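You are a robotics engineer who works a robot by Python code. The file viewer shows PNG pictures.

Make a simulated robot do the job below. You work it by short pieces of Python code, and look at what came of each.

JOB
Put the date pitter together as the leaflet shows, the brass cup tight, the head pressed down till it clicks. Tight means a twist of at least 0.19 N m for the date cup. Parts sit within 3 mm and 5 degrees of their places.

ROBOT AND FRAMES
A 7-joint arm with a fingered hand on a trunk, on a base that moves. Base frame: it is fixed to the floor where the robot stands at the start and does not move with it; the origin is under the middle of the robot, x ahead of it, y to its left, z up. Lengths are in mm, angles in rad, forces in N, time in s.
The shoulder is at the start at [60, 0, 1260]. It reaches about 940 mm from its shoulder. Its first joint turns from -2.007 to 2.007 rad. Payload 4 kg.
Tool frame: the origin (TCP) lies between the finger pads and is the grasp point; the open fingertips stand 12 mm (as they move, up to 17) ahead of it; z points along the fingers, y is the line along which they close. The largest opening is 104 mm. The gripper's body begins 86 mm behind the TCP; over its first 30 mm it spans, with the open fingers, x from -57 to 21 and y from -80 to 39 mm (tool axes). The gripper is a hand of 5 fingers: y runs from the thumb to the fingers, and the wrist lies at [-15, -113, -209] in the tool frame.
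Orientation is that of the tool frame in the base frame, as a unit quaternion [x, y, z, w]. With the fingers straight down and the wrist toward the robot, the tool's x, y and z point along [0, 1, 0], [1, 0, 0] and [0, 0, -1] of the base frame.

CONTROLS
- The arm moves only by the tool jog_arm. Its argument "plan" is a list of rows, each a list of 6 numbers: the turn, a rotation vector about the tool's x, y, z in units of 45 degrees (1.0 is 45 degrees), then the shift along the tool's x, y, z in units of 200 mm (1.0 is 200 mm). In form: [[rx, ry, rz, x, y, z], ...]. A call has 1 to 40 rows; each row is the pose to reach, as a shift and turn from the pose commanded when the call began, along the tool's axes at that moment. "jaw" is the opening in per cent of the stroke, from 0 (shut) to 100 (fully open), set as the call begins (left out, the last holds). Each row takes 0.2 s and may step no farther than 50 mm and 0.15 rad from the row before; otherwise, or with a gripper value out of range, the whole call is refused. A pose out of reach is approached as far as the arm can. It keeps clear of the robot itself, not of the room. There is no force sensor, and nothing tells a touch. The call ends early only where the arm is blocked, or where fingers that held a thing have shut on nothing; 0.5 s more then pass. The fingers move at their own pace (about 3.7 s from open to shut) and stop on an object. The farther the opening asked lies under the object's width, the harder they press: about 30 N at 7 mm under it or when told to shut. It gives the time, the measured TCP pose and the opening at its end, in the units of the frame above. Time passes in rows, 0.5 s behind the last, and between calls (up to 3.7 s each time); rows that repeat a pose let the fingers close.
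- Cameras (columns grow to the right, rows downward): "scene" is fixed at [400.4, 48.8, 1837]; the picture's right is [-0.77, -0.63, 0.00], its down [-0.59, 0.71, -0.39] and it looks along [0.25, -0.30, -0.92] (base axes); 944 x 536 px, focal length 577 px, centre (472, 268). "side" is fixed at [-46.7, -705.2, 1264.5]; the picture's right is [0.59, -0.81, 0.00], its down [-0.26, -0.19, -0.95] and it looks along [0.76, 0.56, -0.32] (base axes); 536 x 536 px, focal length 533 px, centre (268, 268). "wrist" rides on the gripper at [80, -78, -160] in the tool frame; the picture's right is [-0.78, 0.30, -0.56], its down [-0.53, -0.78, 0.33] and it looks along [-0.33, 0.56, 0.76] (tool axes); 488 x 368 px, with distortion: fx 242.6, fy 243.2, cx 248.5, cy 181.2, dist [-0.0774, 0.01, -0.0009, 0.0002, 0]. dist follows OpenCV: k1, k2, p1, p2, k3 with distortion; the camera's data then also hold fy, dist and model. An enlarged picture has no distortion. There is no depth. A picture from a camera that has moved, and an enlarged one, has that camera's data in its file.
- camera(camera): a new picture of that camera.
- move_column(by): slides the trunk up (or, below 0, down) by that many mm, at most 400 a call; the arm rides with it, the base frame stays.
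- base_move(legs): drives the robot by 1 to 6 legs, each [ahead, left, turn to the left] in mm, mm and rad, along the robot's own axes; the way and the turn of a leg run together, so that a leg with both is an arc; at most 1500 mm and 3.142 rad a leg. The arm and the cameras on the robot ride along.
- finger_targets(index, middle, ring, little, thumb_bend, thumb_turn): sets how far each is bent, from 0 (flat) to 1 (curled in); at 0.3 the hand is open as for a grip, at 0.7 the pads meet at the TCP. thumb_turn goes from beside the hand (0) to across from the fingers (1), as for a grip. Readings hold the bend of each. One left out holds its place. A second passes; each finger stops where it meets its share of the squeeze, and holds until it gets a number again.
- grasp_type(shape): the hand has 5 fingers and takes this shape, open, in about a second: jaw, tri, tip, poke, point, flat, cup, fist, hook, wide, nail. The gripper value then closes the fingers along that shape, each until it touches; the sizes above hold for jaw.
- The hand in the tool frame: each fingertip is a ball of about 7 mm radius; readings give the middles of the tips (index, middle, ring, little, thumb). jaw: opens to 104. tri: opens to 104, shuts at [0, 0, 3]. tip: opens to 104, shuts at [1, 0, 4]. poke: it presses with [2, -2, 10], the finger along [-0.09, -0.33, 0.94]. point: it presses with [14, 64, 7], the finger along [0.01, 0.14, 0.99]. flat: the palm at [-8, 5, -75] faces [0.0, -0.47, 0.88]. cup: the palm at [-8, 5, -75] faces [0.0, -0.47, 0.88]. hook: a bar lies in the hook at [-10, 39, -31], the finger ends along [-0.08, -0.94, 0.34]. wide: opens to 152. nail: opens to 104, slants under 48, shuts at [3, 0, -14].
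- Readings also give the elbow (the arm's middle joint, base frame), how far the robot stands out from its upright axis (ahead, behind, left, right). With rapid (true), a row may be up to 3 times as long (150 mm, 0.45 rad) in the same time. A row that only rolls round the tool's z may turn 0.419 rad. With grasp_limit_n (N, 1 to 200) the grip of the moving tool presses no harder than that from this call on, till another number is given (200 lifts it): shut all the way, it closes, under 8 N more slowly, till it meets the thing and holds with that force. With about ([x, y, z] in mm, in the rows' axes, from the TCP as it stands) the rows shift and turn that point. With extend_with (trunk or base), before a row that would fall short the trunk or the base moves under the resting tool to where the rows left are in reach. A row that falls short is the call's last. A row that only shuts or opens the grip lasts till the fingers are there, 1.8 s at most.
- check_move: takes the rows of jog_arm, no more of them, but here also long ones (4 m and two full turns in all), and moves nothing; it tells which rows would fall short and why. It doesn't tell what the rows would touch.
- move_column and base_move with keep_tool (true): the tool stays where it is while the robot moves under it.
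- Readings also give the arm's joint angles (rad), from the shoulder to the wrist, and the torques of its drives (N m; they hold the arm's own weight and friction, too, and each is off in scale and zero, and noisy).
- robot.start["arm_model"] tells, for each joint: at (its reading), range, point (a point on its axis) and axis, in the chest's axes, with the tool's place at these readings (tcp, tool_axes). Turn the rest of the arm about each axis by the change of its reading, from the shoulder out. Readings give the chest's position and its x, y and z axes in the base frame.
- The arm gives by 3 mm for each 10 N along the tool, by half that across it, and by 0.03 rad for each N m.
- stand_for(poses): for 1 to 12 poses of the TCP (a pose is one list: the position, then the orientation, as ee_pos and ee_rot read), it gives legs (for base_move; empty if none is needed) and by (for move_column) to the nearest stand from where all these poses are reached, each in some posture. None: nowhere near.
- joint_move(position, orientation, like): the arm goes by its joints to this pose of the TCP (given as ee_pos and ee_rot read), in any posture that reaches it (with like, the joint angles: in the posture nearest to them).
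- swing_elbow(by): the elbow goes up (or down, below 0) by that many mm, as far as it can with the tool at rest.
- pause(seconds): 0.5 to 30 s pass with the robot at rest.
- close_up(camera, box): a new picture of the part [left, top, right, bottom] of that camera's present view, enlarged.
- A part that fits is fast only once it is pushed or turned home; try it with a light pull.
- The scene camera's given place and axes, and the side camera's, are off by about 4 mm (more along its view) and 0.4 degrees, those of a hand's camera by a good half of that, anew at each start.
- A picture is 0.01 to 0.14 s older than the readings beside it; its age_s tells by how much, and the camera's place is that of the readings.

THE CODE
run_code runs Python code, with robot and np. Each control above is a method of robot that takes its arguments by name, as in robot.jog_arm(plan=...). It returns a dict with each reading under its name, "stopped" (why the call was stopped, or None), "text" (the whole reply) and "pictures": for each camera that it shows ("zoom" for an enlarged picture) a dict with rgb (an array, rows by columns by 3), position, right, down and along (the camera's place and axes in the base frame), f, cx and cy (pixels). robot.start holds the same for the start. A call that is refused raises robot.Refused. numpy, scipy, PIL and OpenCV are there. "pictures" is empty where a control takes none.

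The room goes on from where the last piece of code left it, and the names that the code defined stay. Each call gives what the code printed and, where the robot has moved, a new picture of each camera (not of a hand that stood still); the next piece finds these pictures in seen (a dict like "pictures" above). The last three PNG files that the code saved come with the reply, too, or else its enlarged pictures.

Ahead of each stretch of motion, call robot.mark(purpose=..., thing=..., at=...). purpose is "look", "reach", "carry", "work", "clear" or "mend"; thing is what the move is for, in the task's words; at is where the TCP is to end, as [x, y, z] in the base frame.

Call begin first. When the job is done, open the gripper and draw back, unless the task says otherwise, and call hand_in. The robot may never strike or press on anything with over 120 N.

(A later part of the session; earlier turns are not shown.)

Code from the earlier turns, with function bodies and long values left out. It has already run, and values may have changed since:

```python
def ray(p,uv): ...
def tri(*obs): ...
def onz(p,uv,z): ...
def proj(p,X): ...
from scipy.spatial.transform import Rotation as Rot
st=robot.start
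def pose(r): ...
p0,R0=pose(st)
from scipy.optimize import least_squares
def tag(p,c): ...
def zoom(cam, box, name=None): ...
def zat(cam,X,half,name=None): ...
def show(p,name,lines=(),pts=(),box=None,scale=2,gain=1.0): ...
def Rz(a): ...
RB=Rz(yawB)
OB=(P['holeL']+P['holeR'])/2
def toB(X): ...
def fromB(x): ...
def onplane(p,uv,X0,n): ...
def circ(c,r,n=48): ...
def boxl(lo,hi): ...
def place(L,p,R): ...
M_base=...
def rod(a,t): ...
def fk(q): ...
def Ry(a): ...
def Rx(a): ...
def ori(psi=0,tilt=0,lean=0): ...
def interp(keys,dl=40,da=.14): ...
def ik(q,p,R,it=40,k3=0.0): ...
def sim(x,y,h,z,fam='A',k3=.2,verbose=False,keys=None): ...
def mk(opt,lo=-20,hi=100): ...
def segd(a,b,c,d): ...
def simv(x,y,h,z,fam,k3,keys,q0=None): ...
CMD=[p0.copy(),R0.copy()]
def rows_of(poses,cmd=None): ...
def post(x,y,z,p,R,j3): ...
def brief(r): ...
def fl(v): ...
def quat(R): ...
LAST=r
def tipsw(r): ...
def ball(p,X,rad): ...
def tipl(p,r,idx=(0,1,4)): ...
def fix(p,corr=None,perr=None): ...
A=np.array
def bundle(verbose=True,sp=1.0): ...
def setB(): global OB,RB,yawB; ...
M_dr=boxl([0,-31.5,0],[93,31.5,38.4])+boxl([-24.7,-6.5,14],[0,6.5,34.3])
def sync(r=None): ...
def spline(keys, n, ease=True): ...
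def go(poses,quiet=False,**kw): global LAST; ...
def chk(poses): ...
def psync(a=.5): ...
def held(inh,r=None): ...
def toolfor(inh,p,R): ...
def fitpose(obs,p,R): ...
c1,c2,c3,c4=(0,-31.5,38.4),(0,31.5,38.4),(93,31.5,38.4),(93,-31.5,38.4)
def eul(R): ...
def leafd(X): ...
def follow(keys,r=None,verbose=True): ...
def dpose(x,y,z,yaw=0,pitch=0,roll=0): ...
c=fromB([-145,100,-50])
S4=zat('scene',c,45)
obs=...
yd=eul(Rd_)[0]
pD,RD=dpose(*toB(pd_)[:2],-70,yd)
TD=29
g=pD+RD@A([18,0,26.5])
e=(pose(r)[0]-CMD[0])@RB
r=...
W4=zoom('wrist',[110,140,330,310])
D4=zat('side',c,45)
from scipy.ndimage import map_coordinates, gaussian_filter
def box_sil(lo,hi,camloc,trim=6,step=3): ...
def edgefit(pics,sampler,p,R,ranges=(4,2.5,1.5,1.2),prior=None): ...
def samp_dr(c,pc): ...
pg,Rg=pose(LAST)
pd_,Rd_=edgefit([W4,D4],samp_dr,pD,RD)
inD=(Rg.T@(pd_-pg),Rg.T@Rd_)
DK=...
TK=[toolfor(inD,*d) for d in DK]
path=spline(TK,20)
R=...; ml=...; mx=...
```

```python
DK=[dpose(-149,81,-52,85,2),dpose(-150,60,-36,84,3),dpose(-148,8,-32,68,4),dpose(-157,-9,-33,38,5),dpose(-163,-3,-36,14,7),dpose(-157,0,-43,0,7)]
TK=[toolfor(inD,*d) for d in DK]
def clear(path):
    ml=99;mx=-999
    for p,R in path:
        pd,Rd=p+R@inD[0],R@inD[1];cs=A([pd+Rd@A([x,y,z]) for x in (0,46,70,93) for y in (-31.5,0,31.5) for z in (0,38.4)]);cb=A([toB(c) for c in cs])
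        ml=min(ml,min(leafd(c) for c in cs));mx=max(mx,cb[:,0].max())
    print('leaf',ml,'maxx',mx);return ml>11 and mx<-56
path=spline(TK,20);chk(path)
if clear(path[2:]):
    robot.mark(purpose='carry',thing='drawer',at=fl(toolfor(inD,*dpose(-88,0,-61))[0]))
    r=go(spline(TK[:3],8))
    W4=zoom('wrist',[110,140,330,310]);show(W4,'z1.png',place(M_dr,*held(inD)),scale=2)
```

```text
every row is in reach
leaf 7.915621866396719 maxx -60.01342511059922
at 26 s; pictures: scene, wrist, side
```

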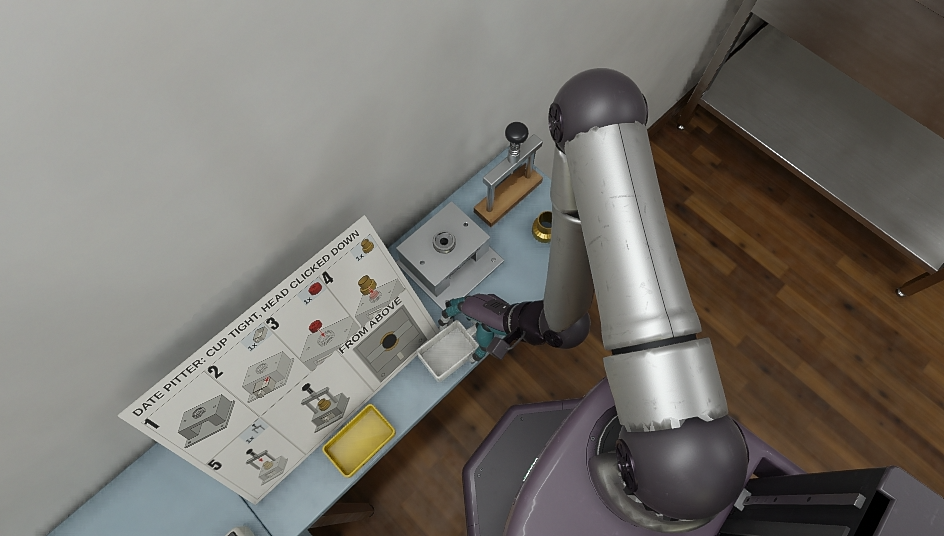

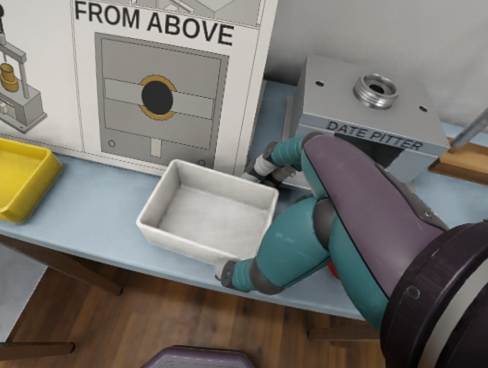

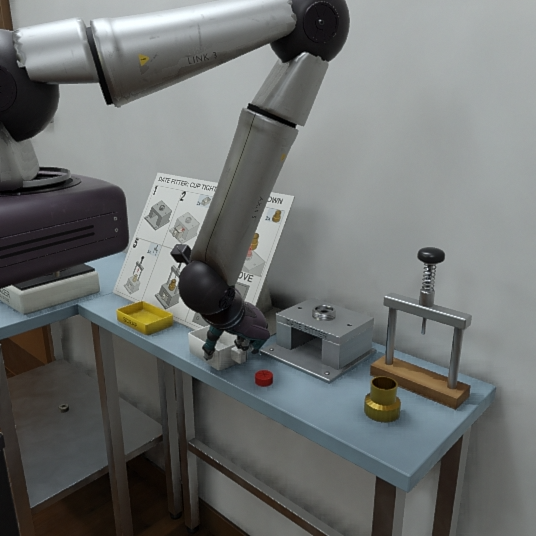

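```python
DK=[dpose(-150,81,-52,86,2),dpose(-152,58,-35,86,3),dpose(-150,3,-30,72,4),dpose(-157,-12,-32,40,5),dpose(-163,-3,-36,14,7),dpose(-157,0,-43,0,7)]
TK=[toolfor(inD,*d) for d in DK]
path=spline(TK,20);chk(path)
if clear(path[2:]):
    robot.mark(purpose='carry',thing='drawer',at=fl(toolfor(inD,*dpose(-88,0,-61))[0]))
    r=go(spline(TK[:3],8))
    W4=zoom('wrist',[110,140,330,310]);show(W4,'z1.png',place(M_dr,*held(inD)),scale=2)
```

```text
every row is in reach
leaf 13.252598128406555 maxx -60.01342511059921
t 28.1 stopped None pos [ 573.3 -231.3  868.6] B [-144.8   23.2   -1.8] grip 59.0 
 q [0.787, 1.203, 0.007, 2.241, -0.653, -0.981, 0.382] tau [0.51, -16.88, 0.27, 2.82, -0.22, -1.04, -0.16] 
 bend [0.47, 0.47, 1.0, 1.0, 0.47, 1.0] tips [[7.7, 36.6, 3.4], [-8.7, 36.9, 4.6], [-24.9, -4.2, -66.5], [-37.1, -5.9, -70.1], [-0.1, -37.9, 2.4]]
 err B [-1.1  0.3  1.7] rot B deg [0.24, 0.07, 0.12]
at 28 s; pictures: scene, wrist, side, z1.png
```

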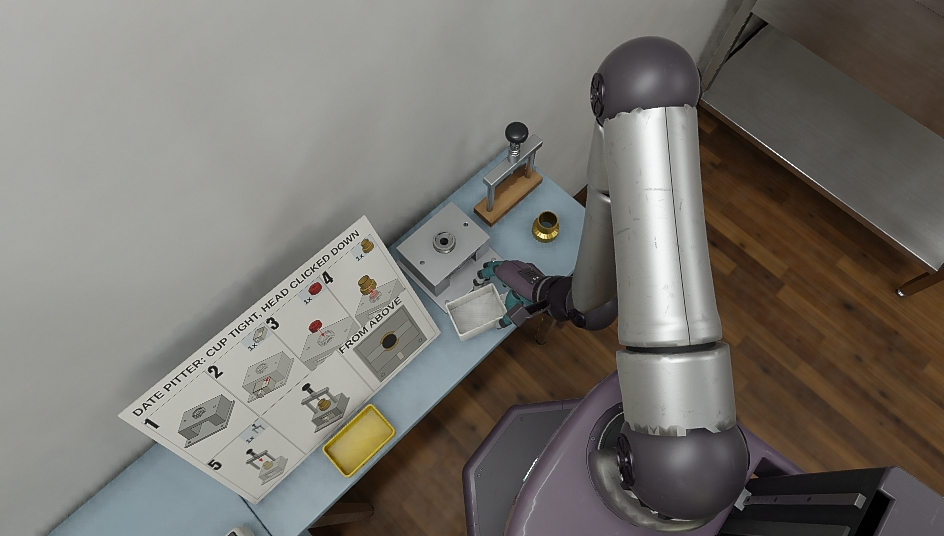

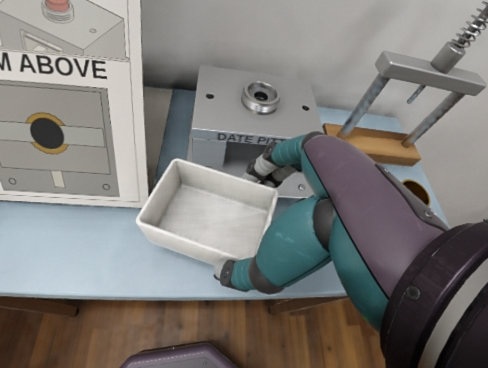

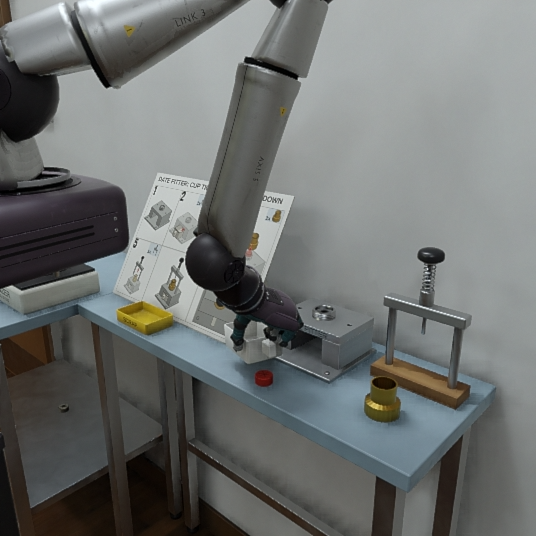

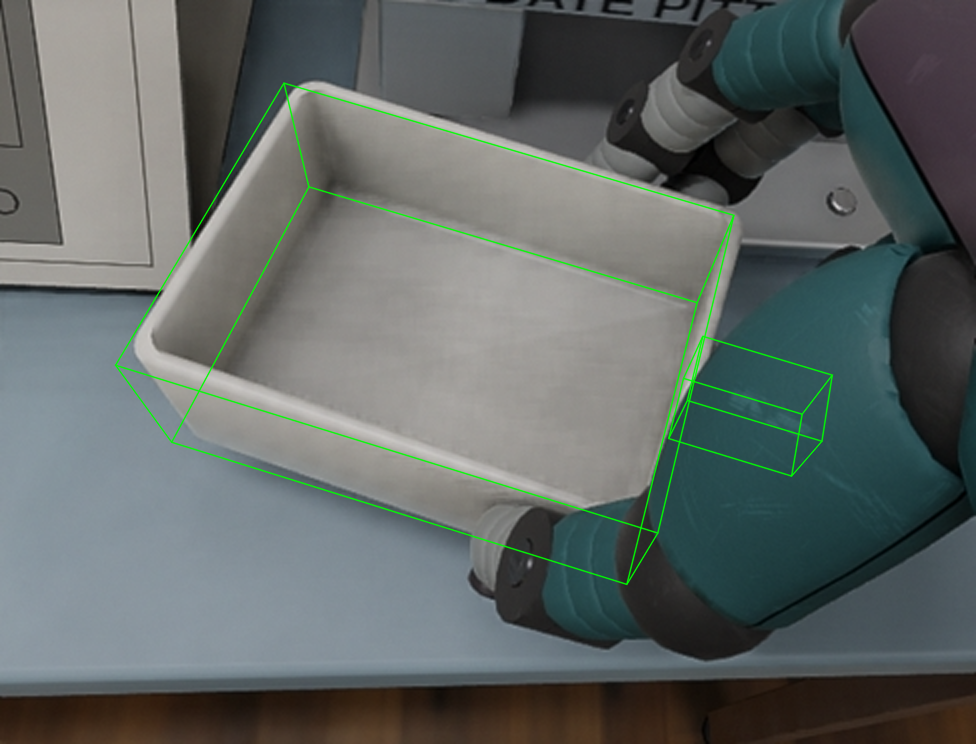

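```python
w0=st['pictures']['wrist'];CAMT=(R0.T@(A(w0['position'])-p0),R0.T@np.stack([w0['right'],w0['down'],w0['along']],1))
def toolfromcam(w):
    R=np.stack([w['right'],w['down'],w['along']],1)@CAMT[1].T;R=Rot.from_matrix(R).as_matrix();return A(w['position'])-R@CAMT[0],R
print(toolfromcam(W4)[0]-pose(LAST)[0],toolfromcam(seen['wrist'])[0]-pose(LAST)[0],[toolfromcam(v)[0]-pose(LAST)[0] for k,v in LAST['pictures'].items() if k=='wrist'])
M_dr=boxl([0,-31,0],[92.5,31,38.2])+boxl([-24.7,-7,14],[0,7,34.3])
def samp_dr(c,pc): return [(X,T) for X,T in box_sil([0,-31,0],[92.5,31,38.2],c) if T[2]==0]
psync(.5)
path=spline(TK[3:],13);chk(path)
if clear(path):
    r=go(path)
    c=fromB([-85,0,-40])
    W4=zoom('wrist',[80,110,310,290]);D4=zat('side',c,52)
    pd_,Rd_=edgefit([W4,D4],samp_dr,*held(inD))
    show(W4,'z1.png',place(M_dr,pd_,Rd_)+place(M_base,OB,RB),scale=2.4);show(D4,'z2.png',place(M_dr,pd_,Rd_),scale=2,gain=1.2)
```

```text
[ 2.1 -2.1 -2.8] [ 2.1 -2.1 -2.8] []
every row is in reach
leaf 33.56643806789773 maxx -60.01342511059922
t 31.2 stopped None pos [ 580.8 -255.6  851. ] B [-134.7   -0.2  -19.4] grip 58.9 
 q [0.644, 1.363, 0.478, 2.18, 0.857, -1.328, 0.511] tau [0.99, -15.95, 1.59, 2.74, 0.01, -1.01, -0.1] 
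 bend [0.47, 0.47, 1.0, 1.0, 0.48, 1.0] tips [[8.2, 35.9, 4.9], [-8.7, 36.9, 4.6], [-24.9, -4.2, -66.5], [-37.1, -5.9, -70.1], [-0.1, -37.9, 2.4]]
 err B [ 0.1 -0.3 -1.8] rot B deg [-0.11, 0.1, 0.07]
edges 129 inliers 92 B [-155.9   -0.5  -41.1] [-1.4  7.9  1.4]
at 31 s; pictures: scene, wrist, side, z1.png, z2.png
```

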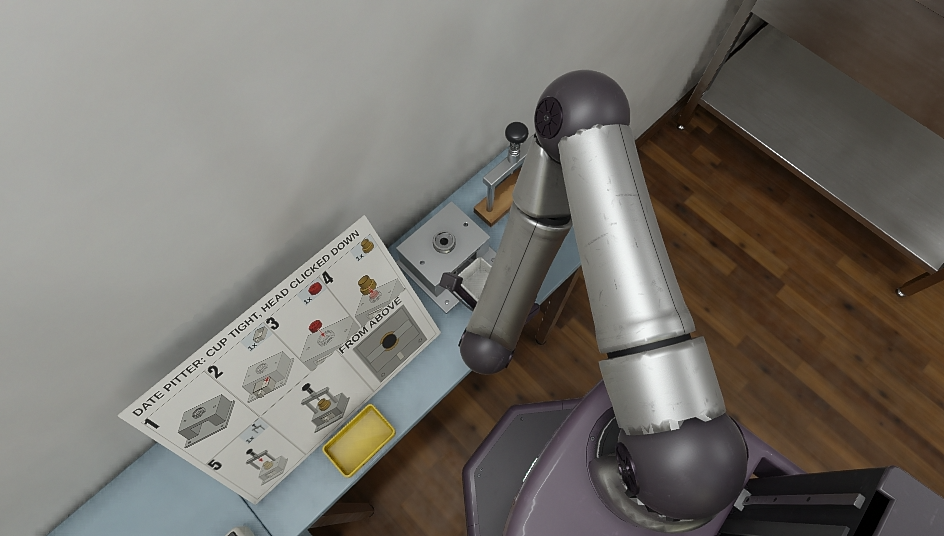

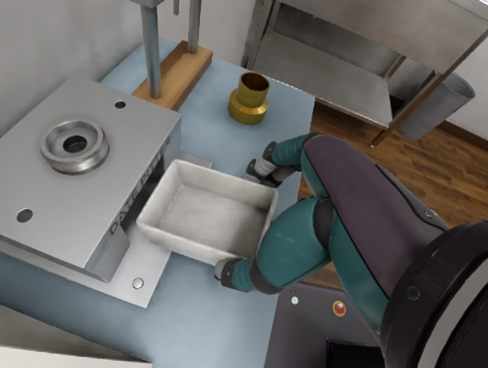

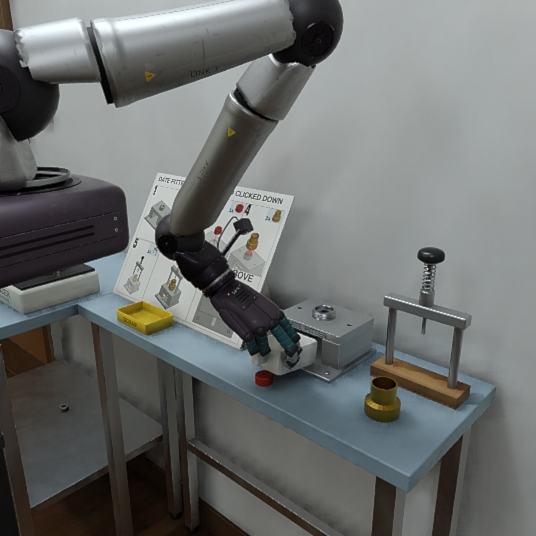

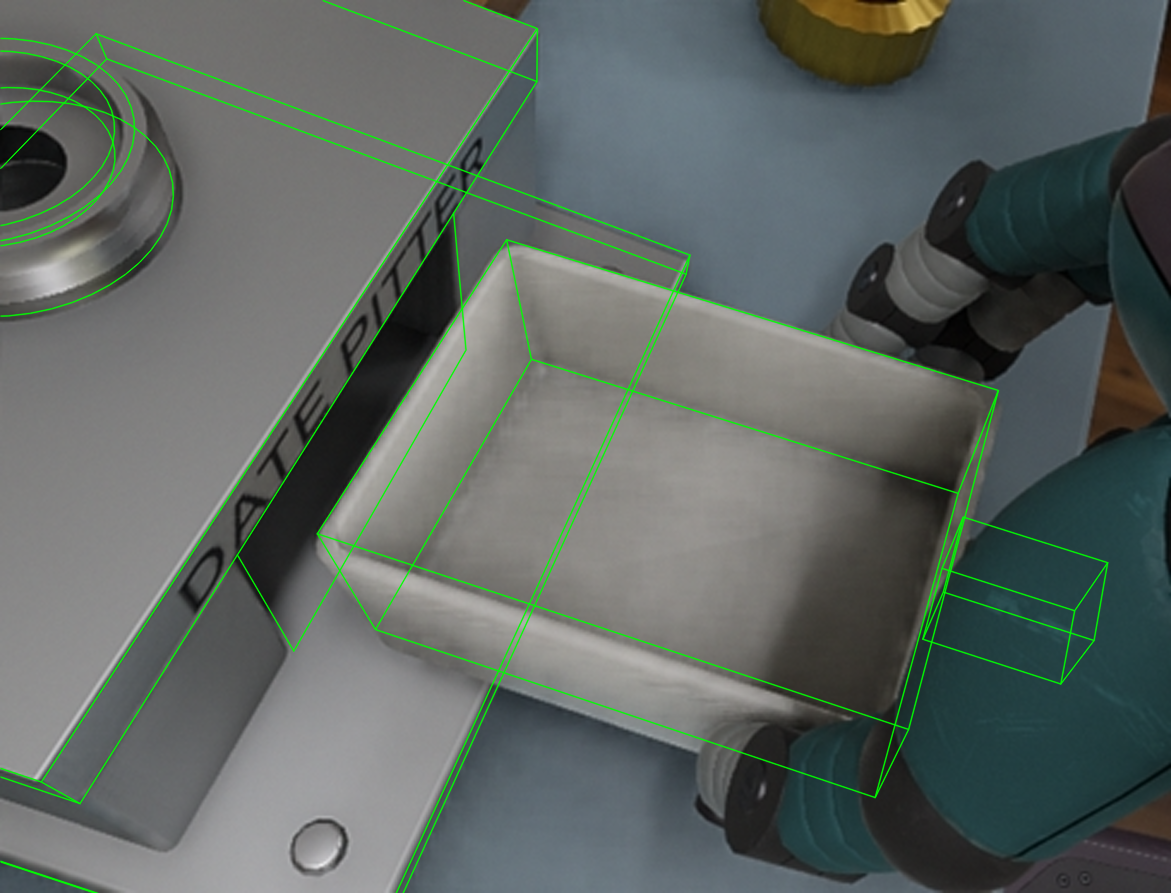

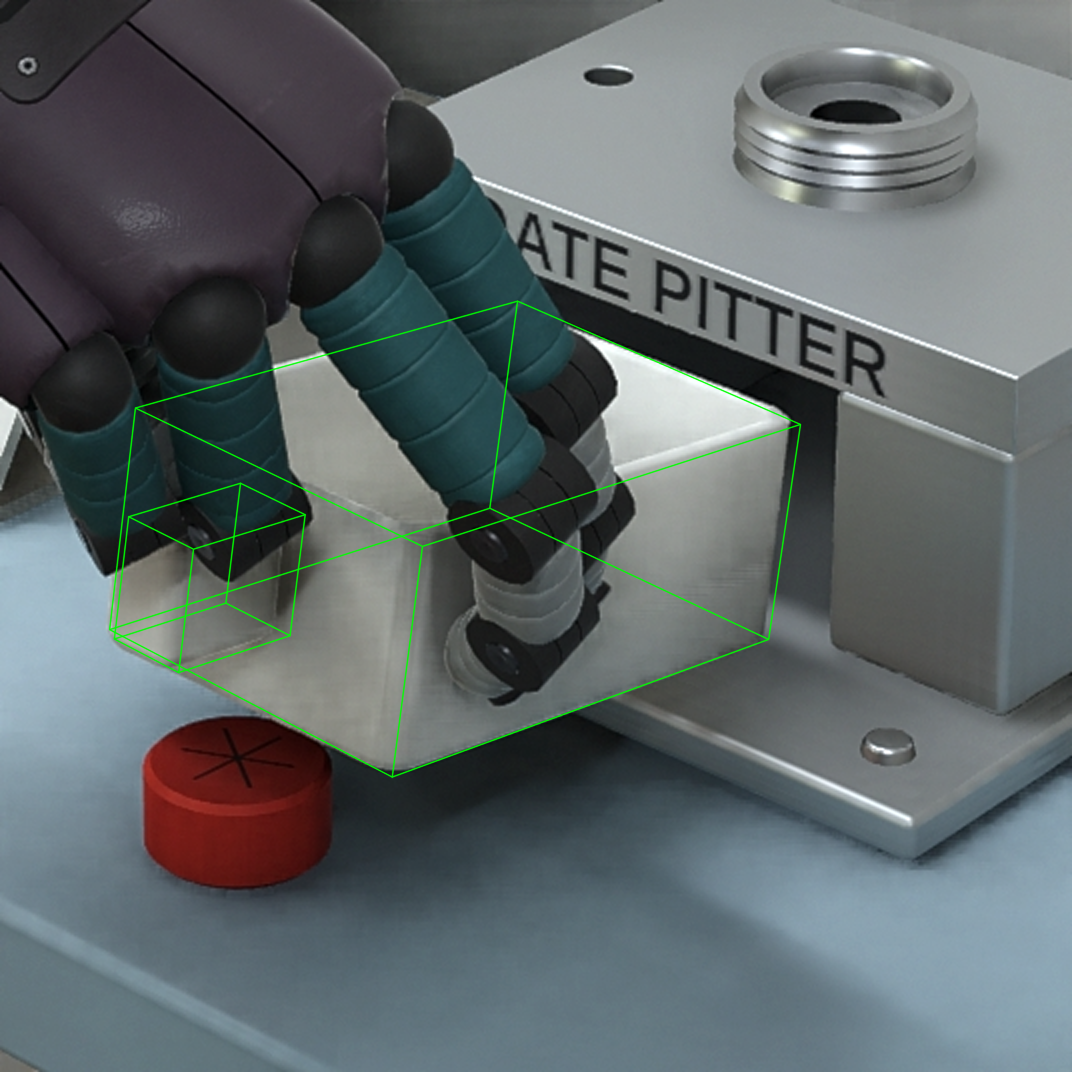

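```python
def rest():
    return toolfromcam(robot.camera(camera='wrist')['pictures']['wrist'])
def rsync():
    p,R=rest();print('rest-CMD B',(p-CMD[0])@RB,np.round(np.degrees(Rot.from_matrix(R@CMD[1].T).as_rotvec())@RB,2).tolist());CMD[0],CMD[1]=p,R;return p,R
def held(inh,pr=None):
    p,R=pr or rest();return p+R@inh[0],R@inh[1]
M_dr=boxl([0,-31.5,0],[93,31.5,38.2])+boxl([-24.7,-7,14],[0,7,34.3])
def samp_dr(c,pc): return [(X,T) for X,T in box_sil([0,-31.5,0],[93,31.5,38.2],c) if T[2]==0]
obs=[(W4,A(uv)/2.4,c) for uv,c in (((1000,392),c1),((309,552),c3),((509,237),c4))]+[(D4,A(uv)/2,c) for uv,c in (((795,413),c4),((772,638),(93,-31.5,0)),((388,775),(0,-31.5,0)),((108,640),(0,31.5,0)))]
pd_,Rd_=fitpose(obs,pd_,Rd_);print(toB(pd_),eul(Rd_))
S4=zat('scene',fromB([-70,0,-20]),45)
pd_,Rd_=edgefit([W4,D4,S4],samp_dr,pd_,Rd_,ranges=(1.5,1.2,1.0))
print('nose',[toB(pd_+Rd_@A([93,y,z])) for y in (-31.5,31.5) for z in (0,38.2)])
pg,Rg=rsync();inD=(Rg.T@(pd_-pg),Rg.T@Rd_)
print('tips in drawer',(pg+A(LAST['fingertips'])@Rg.T-pd_)@Rd_)
show(W4,'z1.png',place(M_dr,pd_,Rd_)+place(M_base[11:13],OB,RB),scale=2.2);show(D4,'z2.png',place(M_dr,pd_,Rd_),scale=1.6,gain=1.2)
show(S4,'z3.png',place(M_dr,pd_,Rd_),scale=1.6,box=[200,0,750,536])
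W7=zoom('wrist',[0,60,200,310])
```

```text
rms mm 0.45
[-156.5   -0.3  -41.5] [-1.8  7.9 -1.4]
edges 172 inliers 129 B [-156.1   -0.9  -41.9] [-1.1  7.4 -0.3]
nose [array([-64.5, -34.2, -53.7]), array([-59.6, -34.2, -15.8]), array([-63.3,  28.8, -54. ]), array([-58.4,  28.8, -16.1])]
rest-CMD B [ 1.  -1.9 -0.8] [-0.08, -0.01, -0.09]
tips in drawer [[ 28.1 -36.7  25.9]
 [ 13.1 -37.4  17.9]
 [-34.8   4.5  72.4]
 [-47.1   6.4  69.6]
 [ 20.9  37.3  24.2]]
at 31 s; pictures: z1.png, z2.png, z3.png
```

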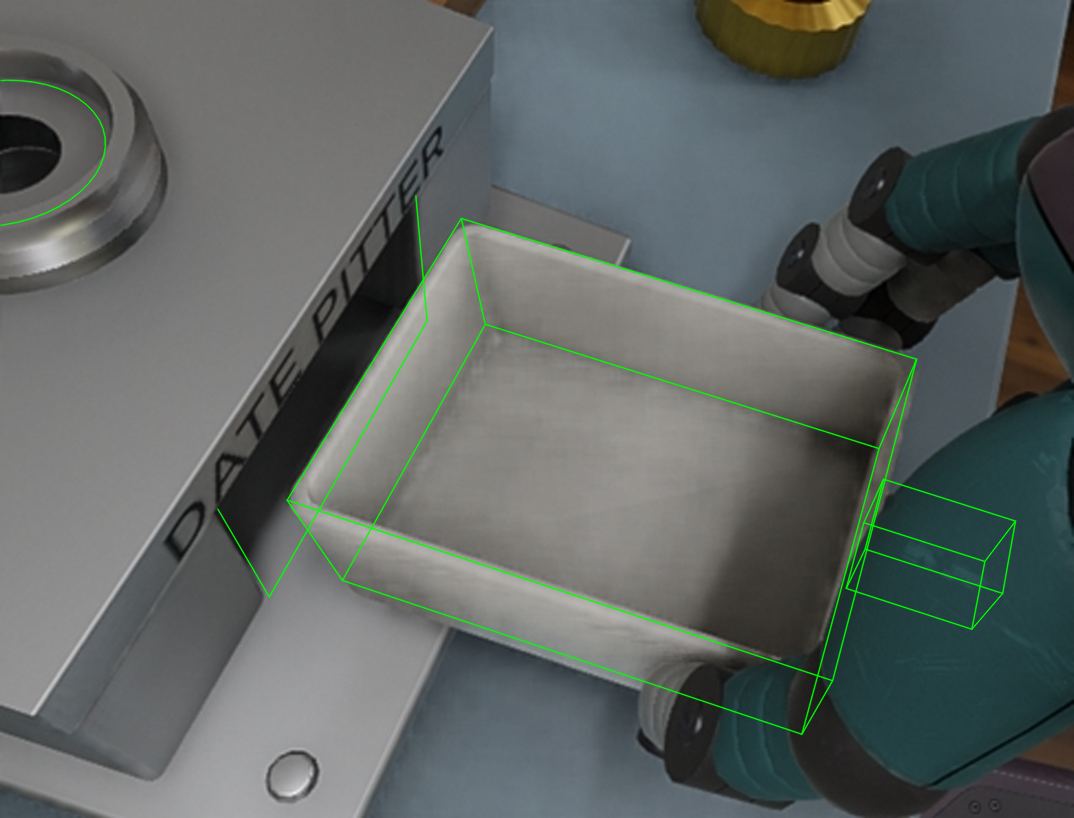

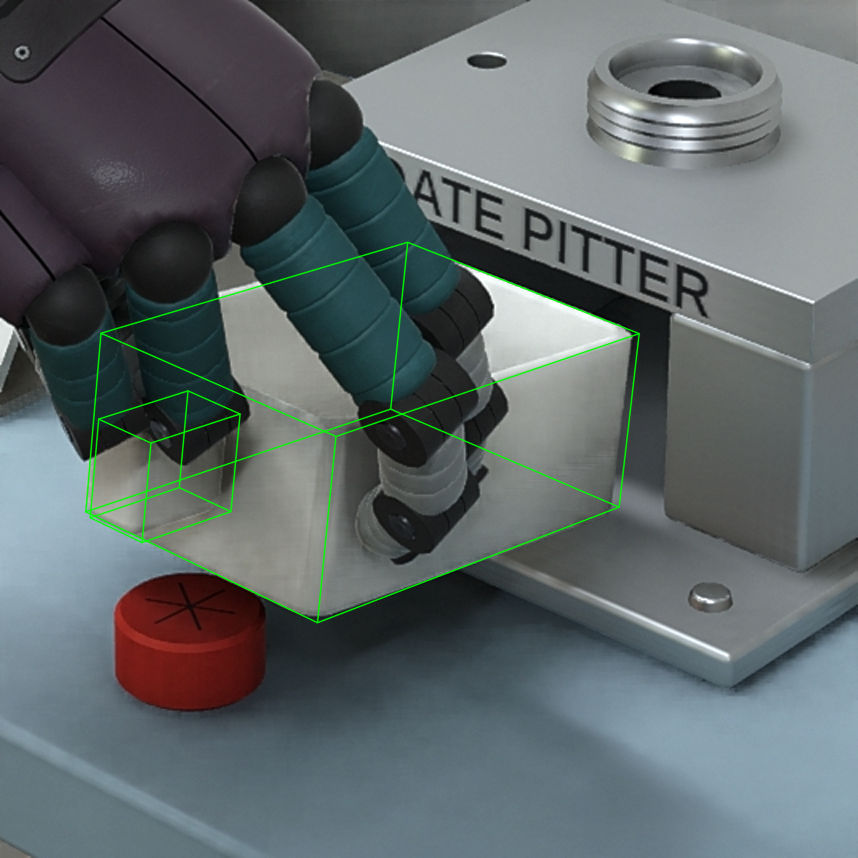

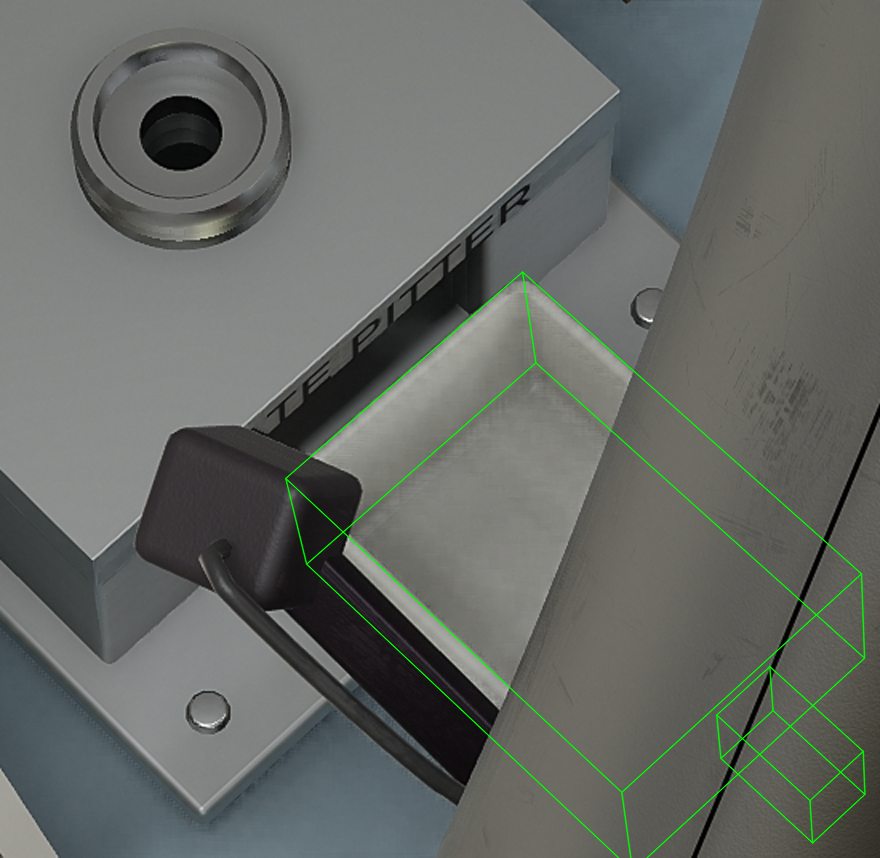

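```python
W7pose=(pg.copy(),Rg.copy())
inD=(inD[0]+inD[1]@A([0,.4,0]),inD[1])
DK=[dpose(-154,0,-45.5,0,7),dpose(-138,0,-48,0,5.5),dpose(-122,0,-54,0,2.5),dpose(-105,0,-59.5),dpose(-90,0,-61.5)]
TK=[toolfor(inD,*d) for d in DK]
path=spline(TK,14)
r=go(path)
c=fromB([-70,0,-40])
W4=zoom('wrist',[80,110,310,290]);D4=zat('side',c,52)
pr=rest();print('rest err',(pr[0]-CMD[0])@RB);pd_,Rd_=held(inD,pr);print(toB(pd_),eul(Rd_))
show(W4,'z1.png',place(M_dr,pd_,Rd_),scale=2);show(D4,'z2.png',place(M_dr,pd_,Rd_),scale=1.6,gain=1.2)
```

```text
t 34.3 stopped None pos [ 643.3 -262.2  835.8] B [-71.8   0.1 -34.6] grip 58.9 
 q [0.62, 1.424, 0.475, 2.028, 0.764, -1.314, 0.539] tau [0.48, -17.6, 1.9, 1.76, -0.17, -0.75, -0.19] 
 bend [0.47, 0.47, 1.0, 1.0, 0.48, 1.0] tips [[8.5, 36.7, 3.8], [-8.7, 36.9, 4.6], [-24.9, -4.2, -66.5], [-37.1, -5.9, -70.1], [-0.1, -37.9, 2.4]]
 err B [-1.   1.1  0.7] rot B deg [0.04, -0.14, -0.15]
rest err [-2.6  0.7 -1.7]
[-92.5   0.8 -63.2] [-0.3 -0.1 -0. ]
at 34 s; pictures: scene, wrist, side, z1.png, z2.png
```

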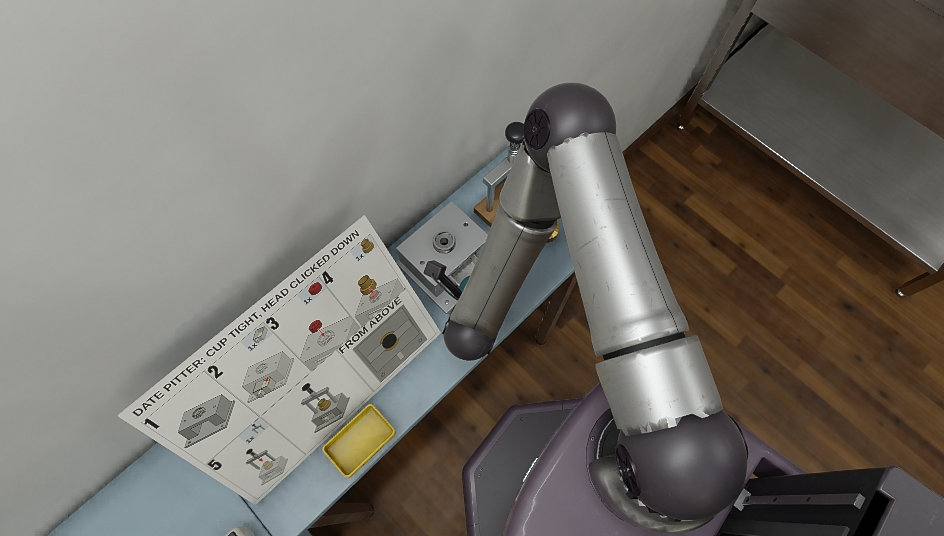

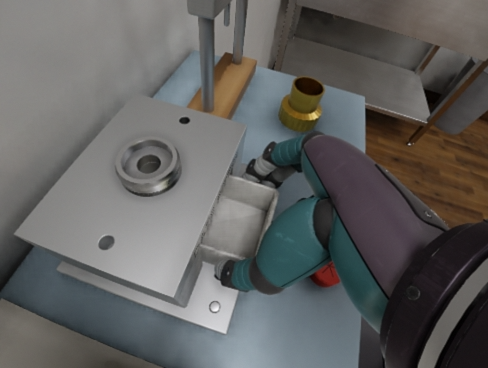

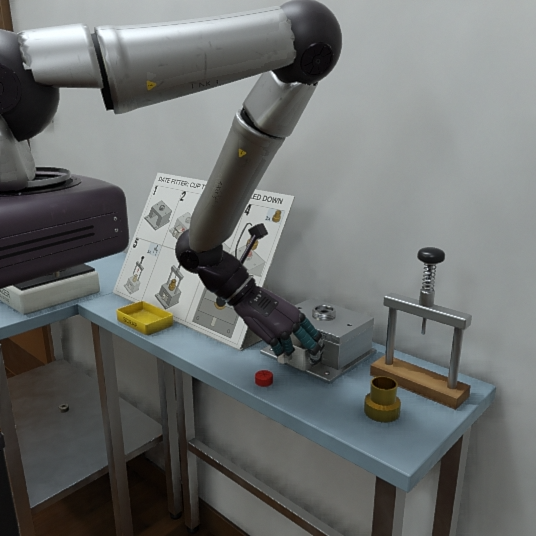

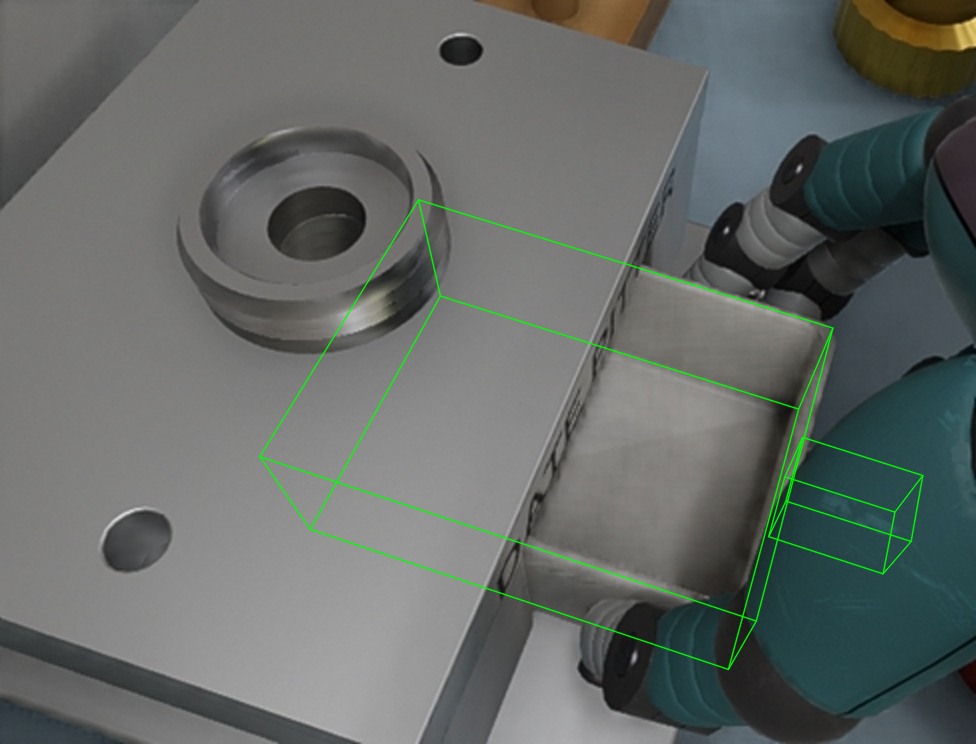

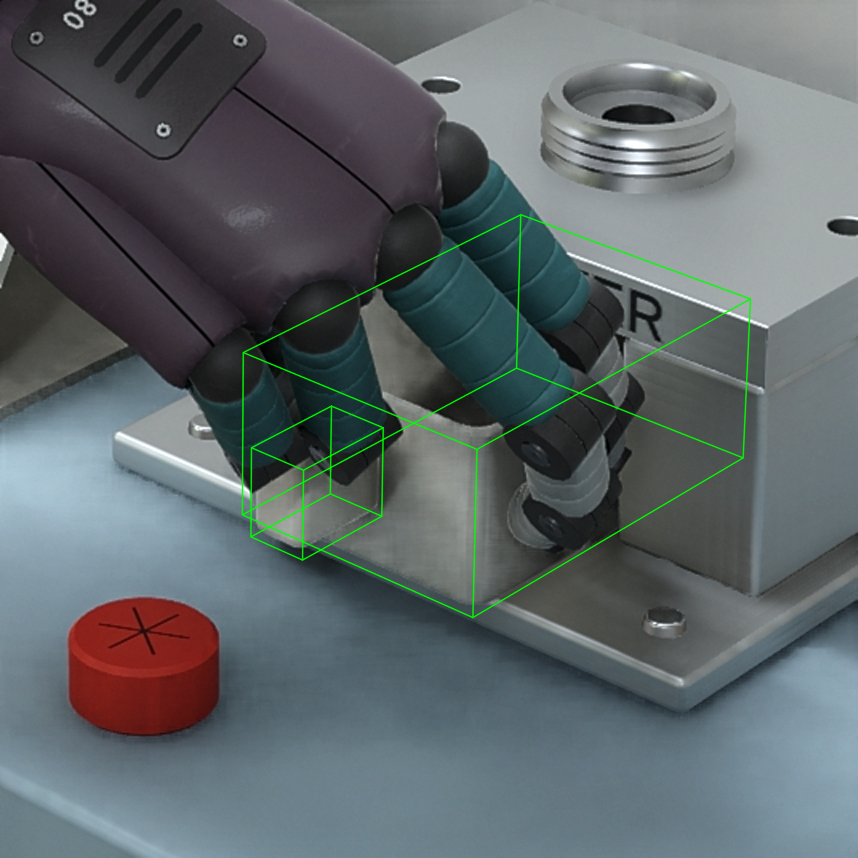

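```python
NF=[4]
CMD[0]=CMD[0]+RB@A([-1.1,.85,-.5])
def filt(pr):
    NF[0]+=1;a=max(1/NF[0],.12);p,R=pr
    CMD[0]=CMD[0]+a*(p-CMD[0]);CMD[1]=Rot.from_rotvec(a*Rot.from_matrix(R@CMD[1].T).as_rotvec()).as_matrix()@CMD[1]
def upd():
    a=pose(LAST);b=rest();print('rest err B',(b[0]-CMD[0])@RB);filt(a)
    if np.linalg.norm(a[0]-b[0])>.5: filt(b)
def chain(*segs):
    # segs: (keys,n) pairs or int (hold rows)
    sv=[c.copy() for c in CMD];out=[]
    for s in segs:
        out+=[(CMD[0].copy(),CMD[1].copy())]*s if isinstance(s,int) else spline(*s)
        CMD[0],CMD[1]=out[-1][0].copy(),out[-1][1].copy()
    CMD[0],CMD[1]=sv;return out
W8=zoom('wrist',[85,100,215,260])
path=chain(1,([(fromB([-90,0,-22]),ori(-90,28)),(fromB([-120,0,-8]),ori(-68,21)),(fromB([-165,0,-8]),ori(-22,7)),(fromB([-177,0,-17]),ori(-4,1)),(fromB([-176,0,-29]),ori(0,0))],16))
push=chain(([(fromB([-176,0,-29]),ori(0,0))],1))[-1:]+[(fromB([-133,0,-29]),ori(0,0))]
c=robot.check_move(plan=rows_of(path+push));print(c['text'].split('\n')[0],len(path))
if c['text'].startswith('every'):
    robot.mark(purpose='reach',thing='drawer handle',at=fl(path[-1][0]))
    r=go(path,jaw=71);upd()
    D4=zat('side',fromB([-110,0,-40]),45);S4=zat('scene',fromB([-110,0,-40]),45)
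    show(D4,'z1.png',place(M_dr,*dpose(-91,0,-62)),scale=1.6,gain=1.2);show(S4,'z2.png',place(M_dr,*dpose(-91,0,-62)),scale=1.6,box=[200,0,750,536])
    show(W8,'z3.png',scale=2)
```

```text
every row is in reach 17
t 38.9 stopped None pos [ 540.6 -249.4  843.3] B [-175.3    1.6  -27.1] grip 74.7 
 q [0.599, 1.223, -0.096, 2.276, -0.459, -1.004, -0.112] tau [1.22, -15.92, -1.03, 2.67, -0.18, -0.75, -0.13] 
 bend [0.41, 0.42, 0.95, 0.96, 0.41, 0.99] tips [[8.5, 44.2, 3.5], [-9.0, 44.3, 3.7], [-25.2, -6.7, -55.3], [-35.9, -8.2, -62.2], [0.3, -44.8, 3.4]]
 err B [0.7 1.6 1.9] rot B deg [0.41, -0.06, 0.17]
rest err B [2.4 0.6 1.1]
at 39 s; pictures: scene, wrist, side, z1.png, z2.png, z3.png
```

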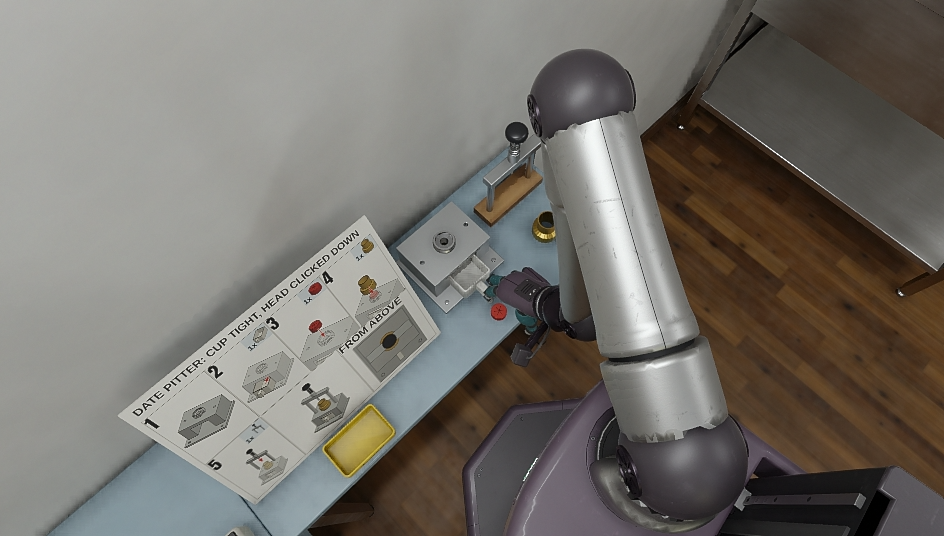

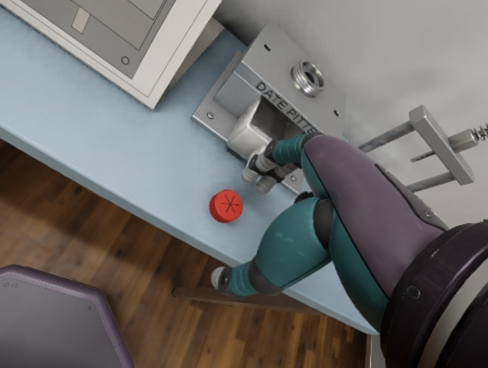

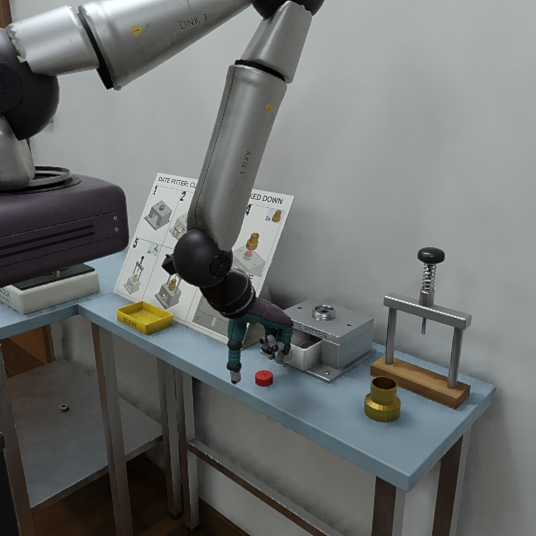

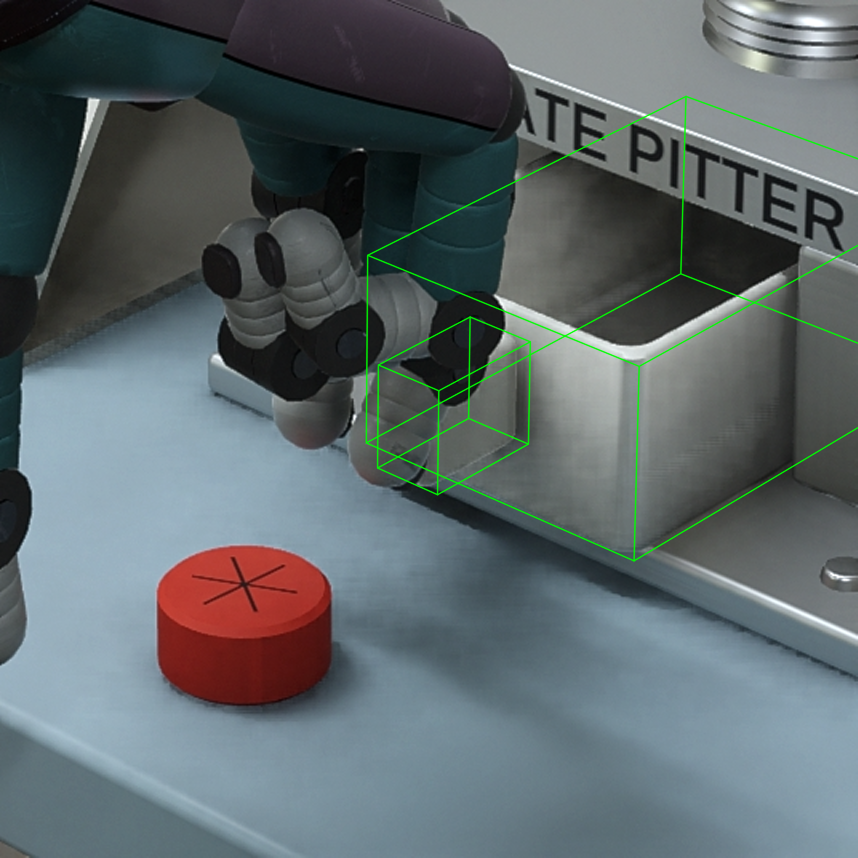

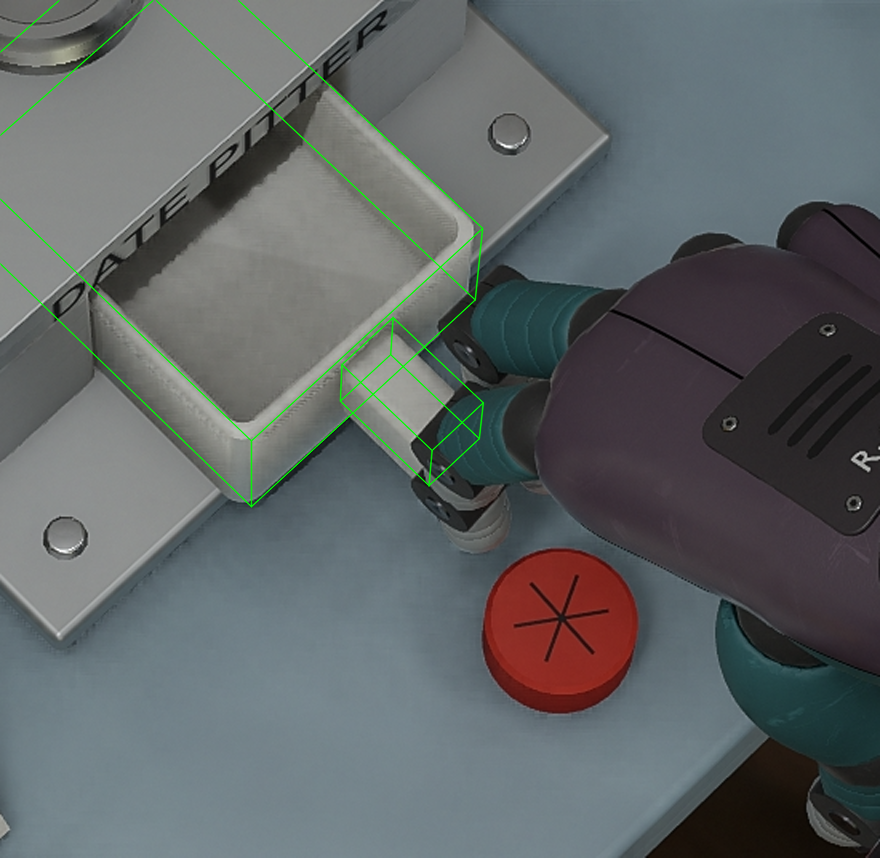

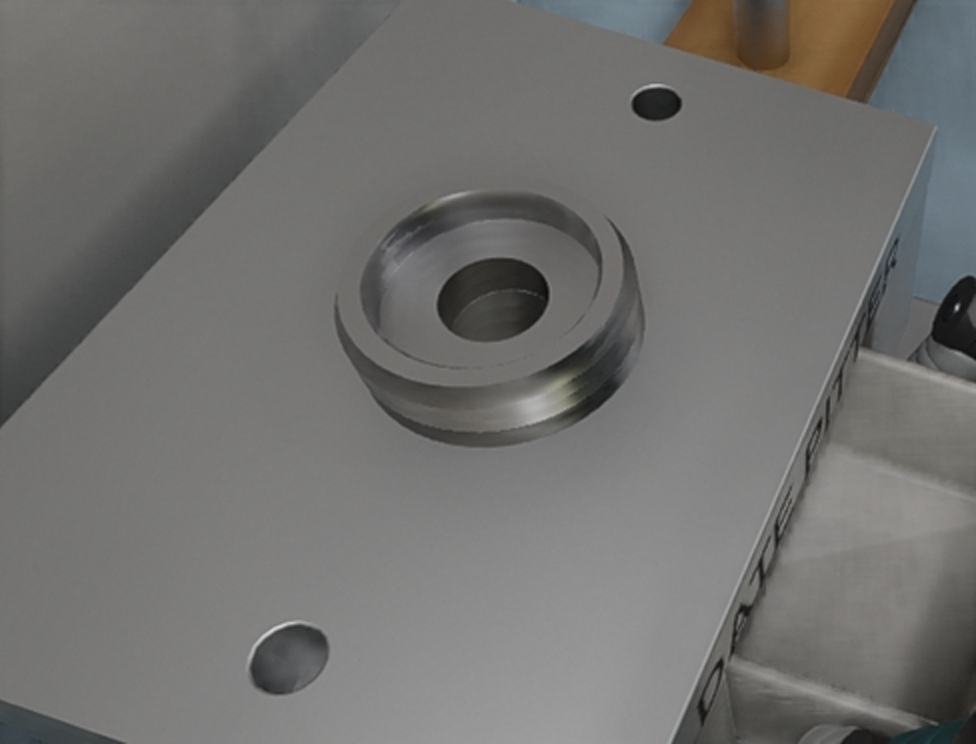

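```python
pDisc,e=tri((fix(S4),A((562,618))/1.6+[200,0]),(fix(D4),A((244,585))/1.6));print('disc',toB(pDisc),e)
robot.mark(purpose='work',thing='drawer',at=fl(fromB([-128,0,-30])))
r=go(spline([(fromB([-129,0,-30]),ori(0,0))],10));upd()
D4=zat('side',fromB([-70,0,-40]),45);S4=zat('scene',fromB([-70,0,-40]),45)
show(D4,'z1.png',place(M_dr,*dpose(-50.3,0,-62)),scale=1.8,gain=1.2);show(S4,'z2.png',place(M_dr,*dpose(-50.3,0,-62)),scale=1.8,box=[200,0,750,536])
W4=zoom('wrist',[190,90,320,220]);show(W4,'z3.png',scale=2)
```

```text
disc [-151.5    5.8  -55.6] [0.0, 0.0]
t 41.4 stopped None pos [ 585.4 -257.   840.9] B [-129.9   -1.1  -29.5] grip 73.1 
 q [0.546, 1.187, -0.054, 2.18, -0.4, -0.878, -0.07] tau [-1.16, -16.62, 1.56, 1.51, -0.75, -0.81, -0.07] 
 bend [0.42, 0.42, 0.95, 0.96, 0.41, 0.99] tips [[8.5, 44.2, 3.5], [-9.0, 44.3, 3.7], [-25.2, -6.7, -55.3], [-35.9, -8.2, -62.2], [0.3, -44.8, 3.4]]
 err B [-0.9 -1.1  0.5] rot B deg [-0.08, -0.09, -0.4]
rest err B [ 1.  -1.2  0.7]
at 41 s; pictures: scene, wrist, side, z1.png, z2.png, z3.png
```

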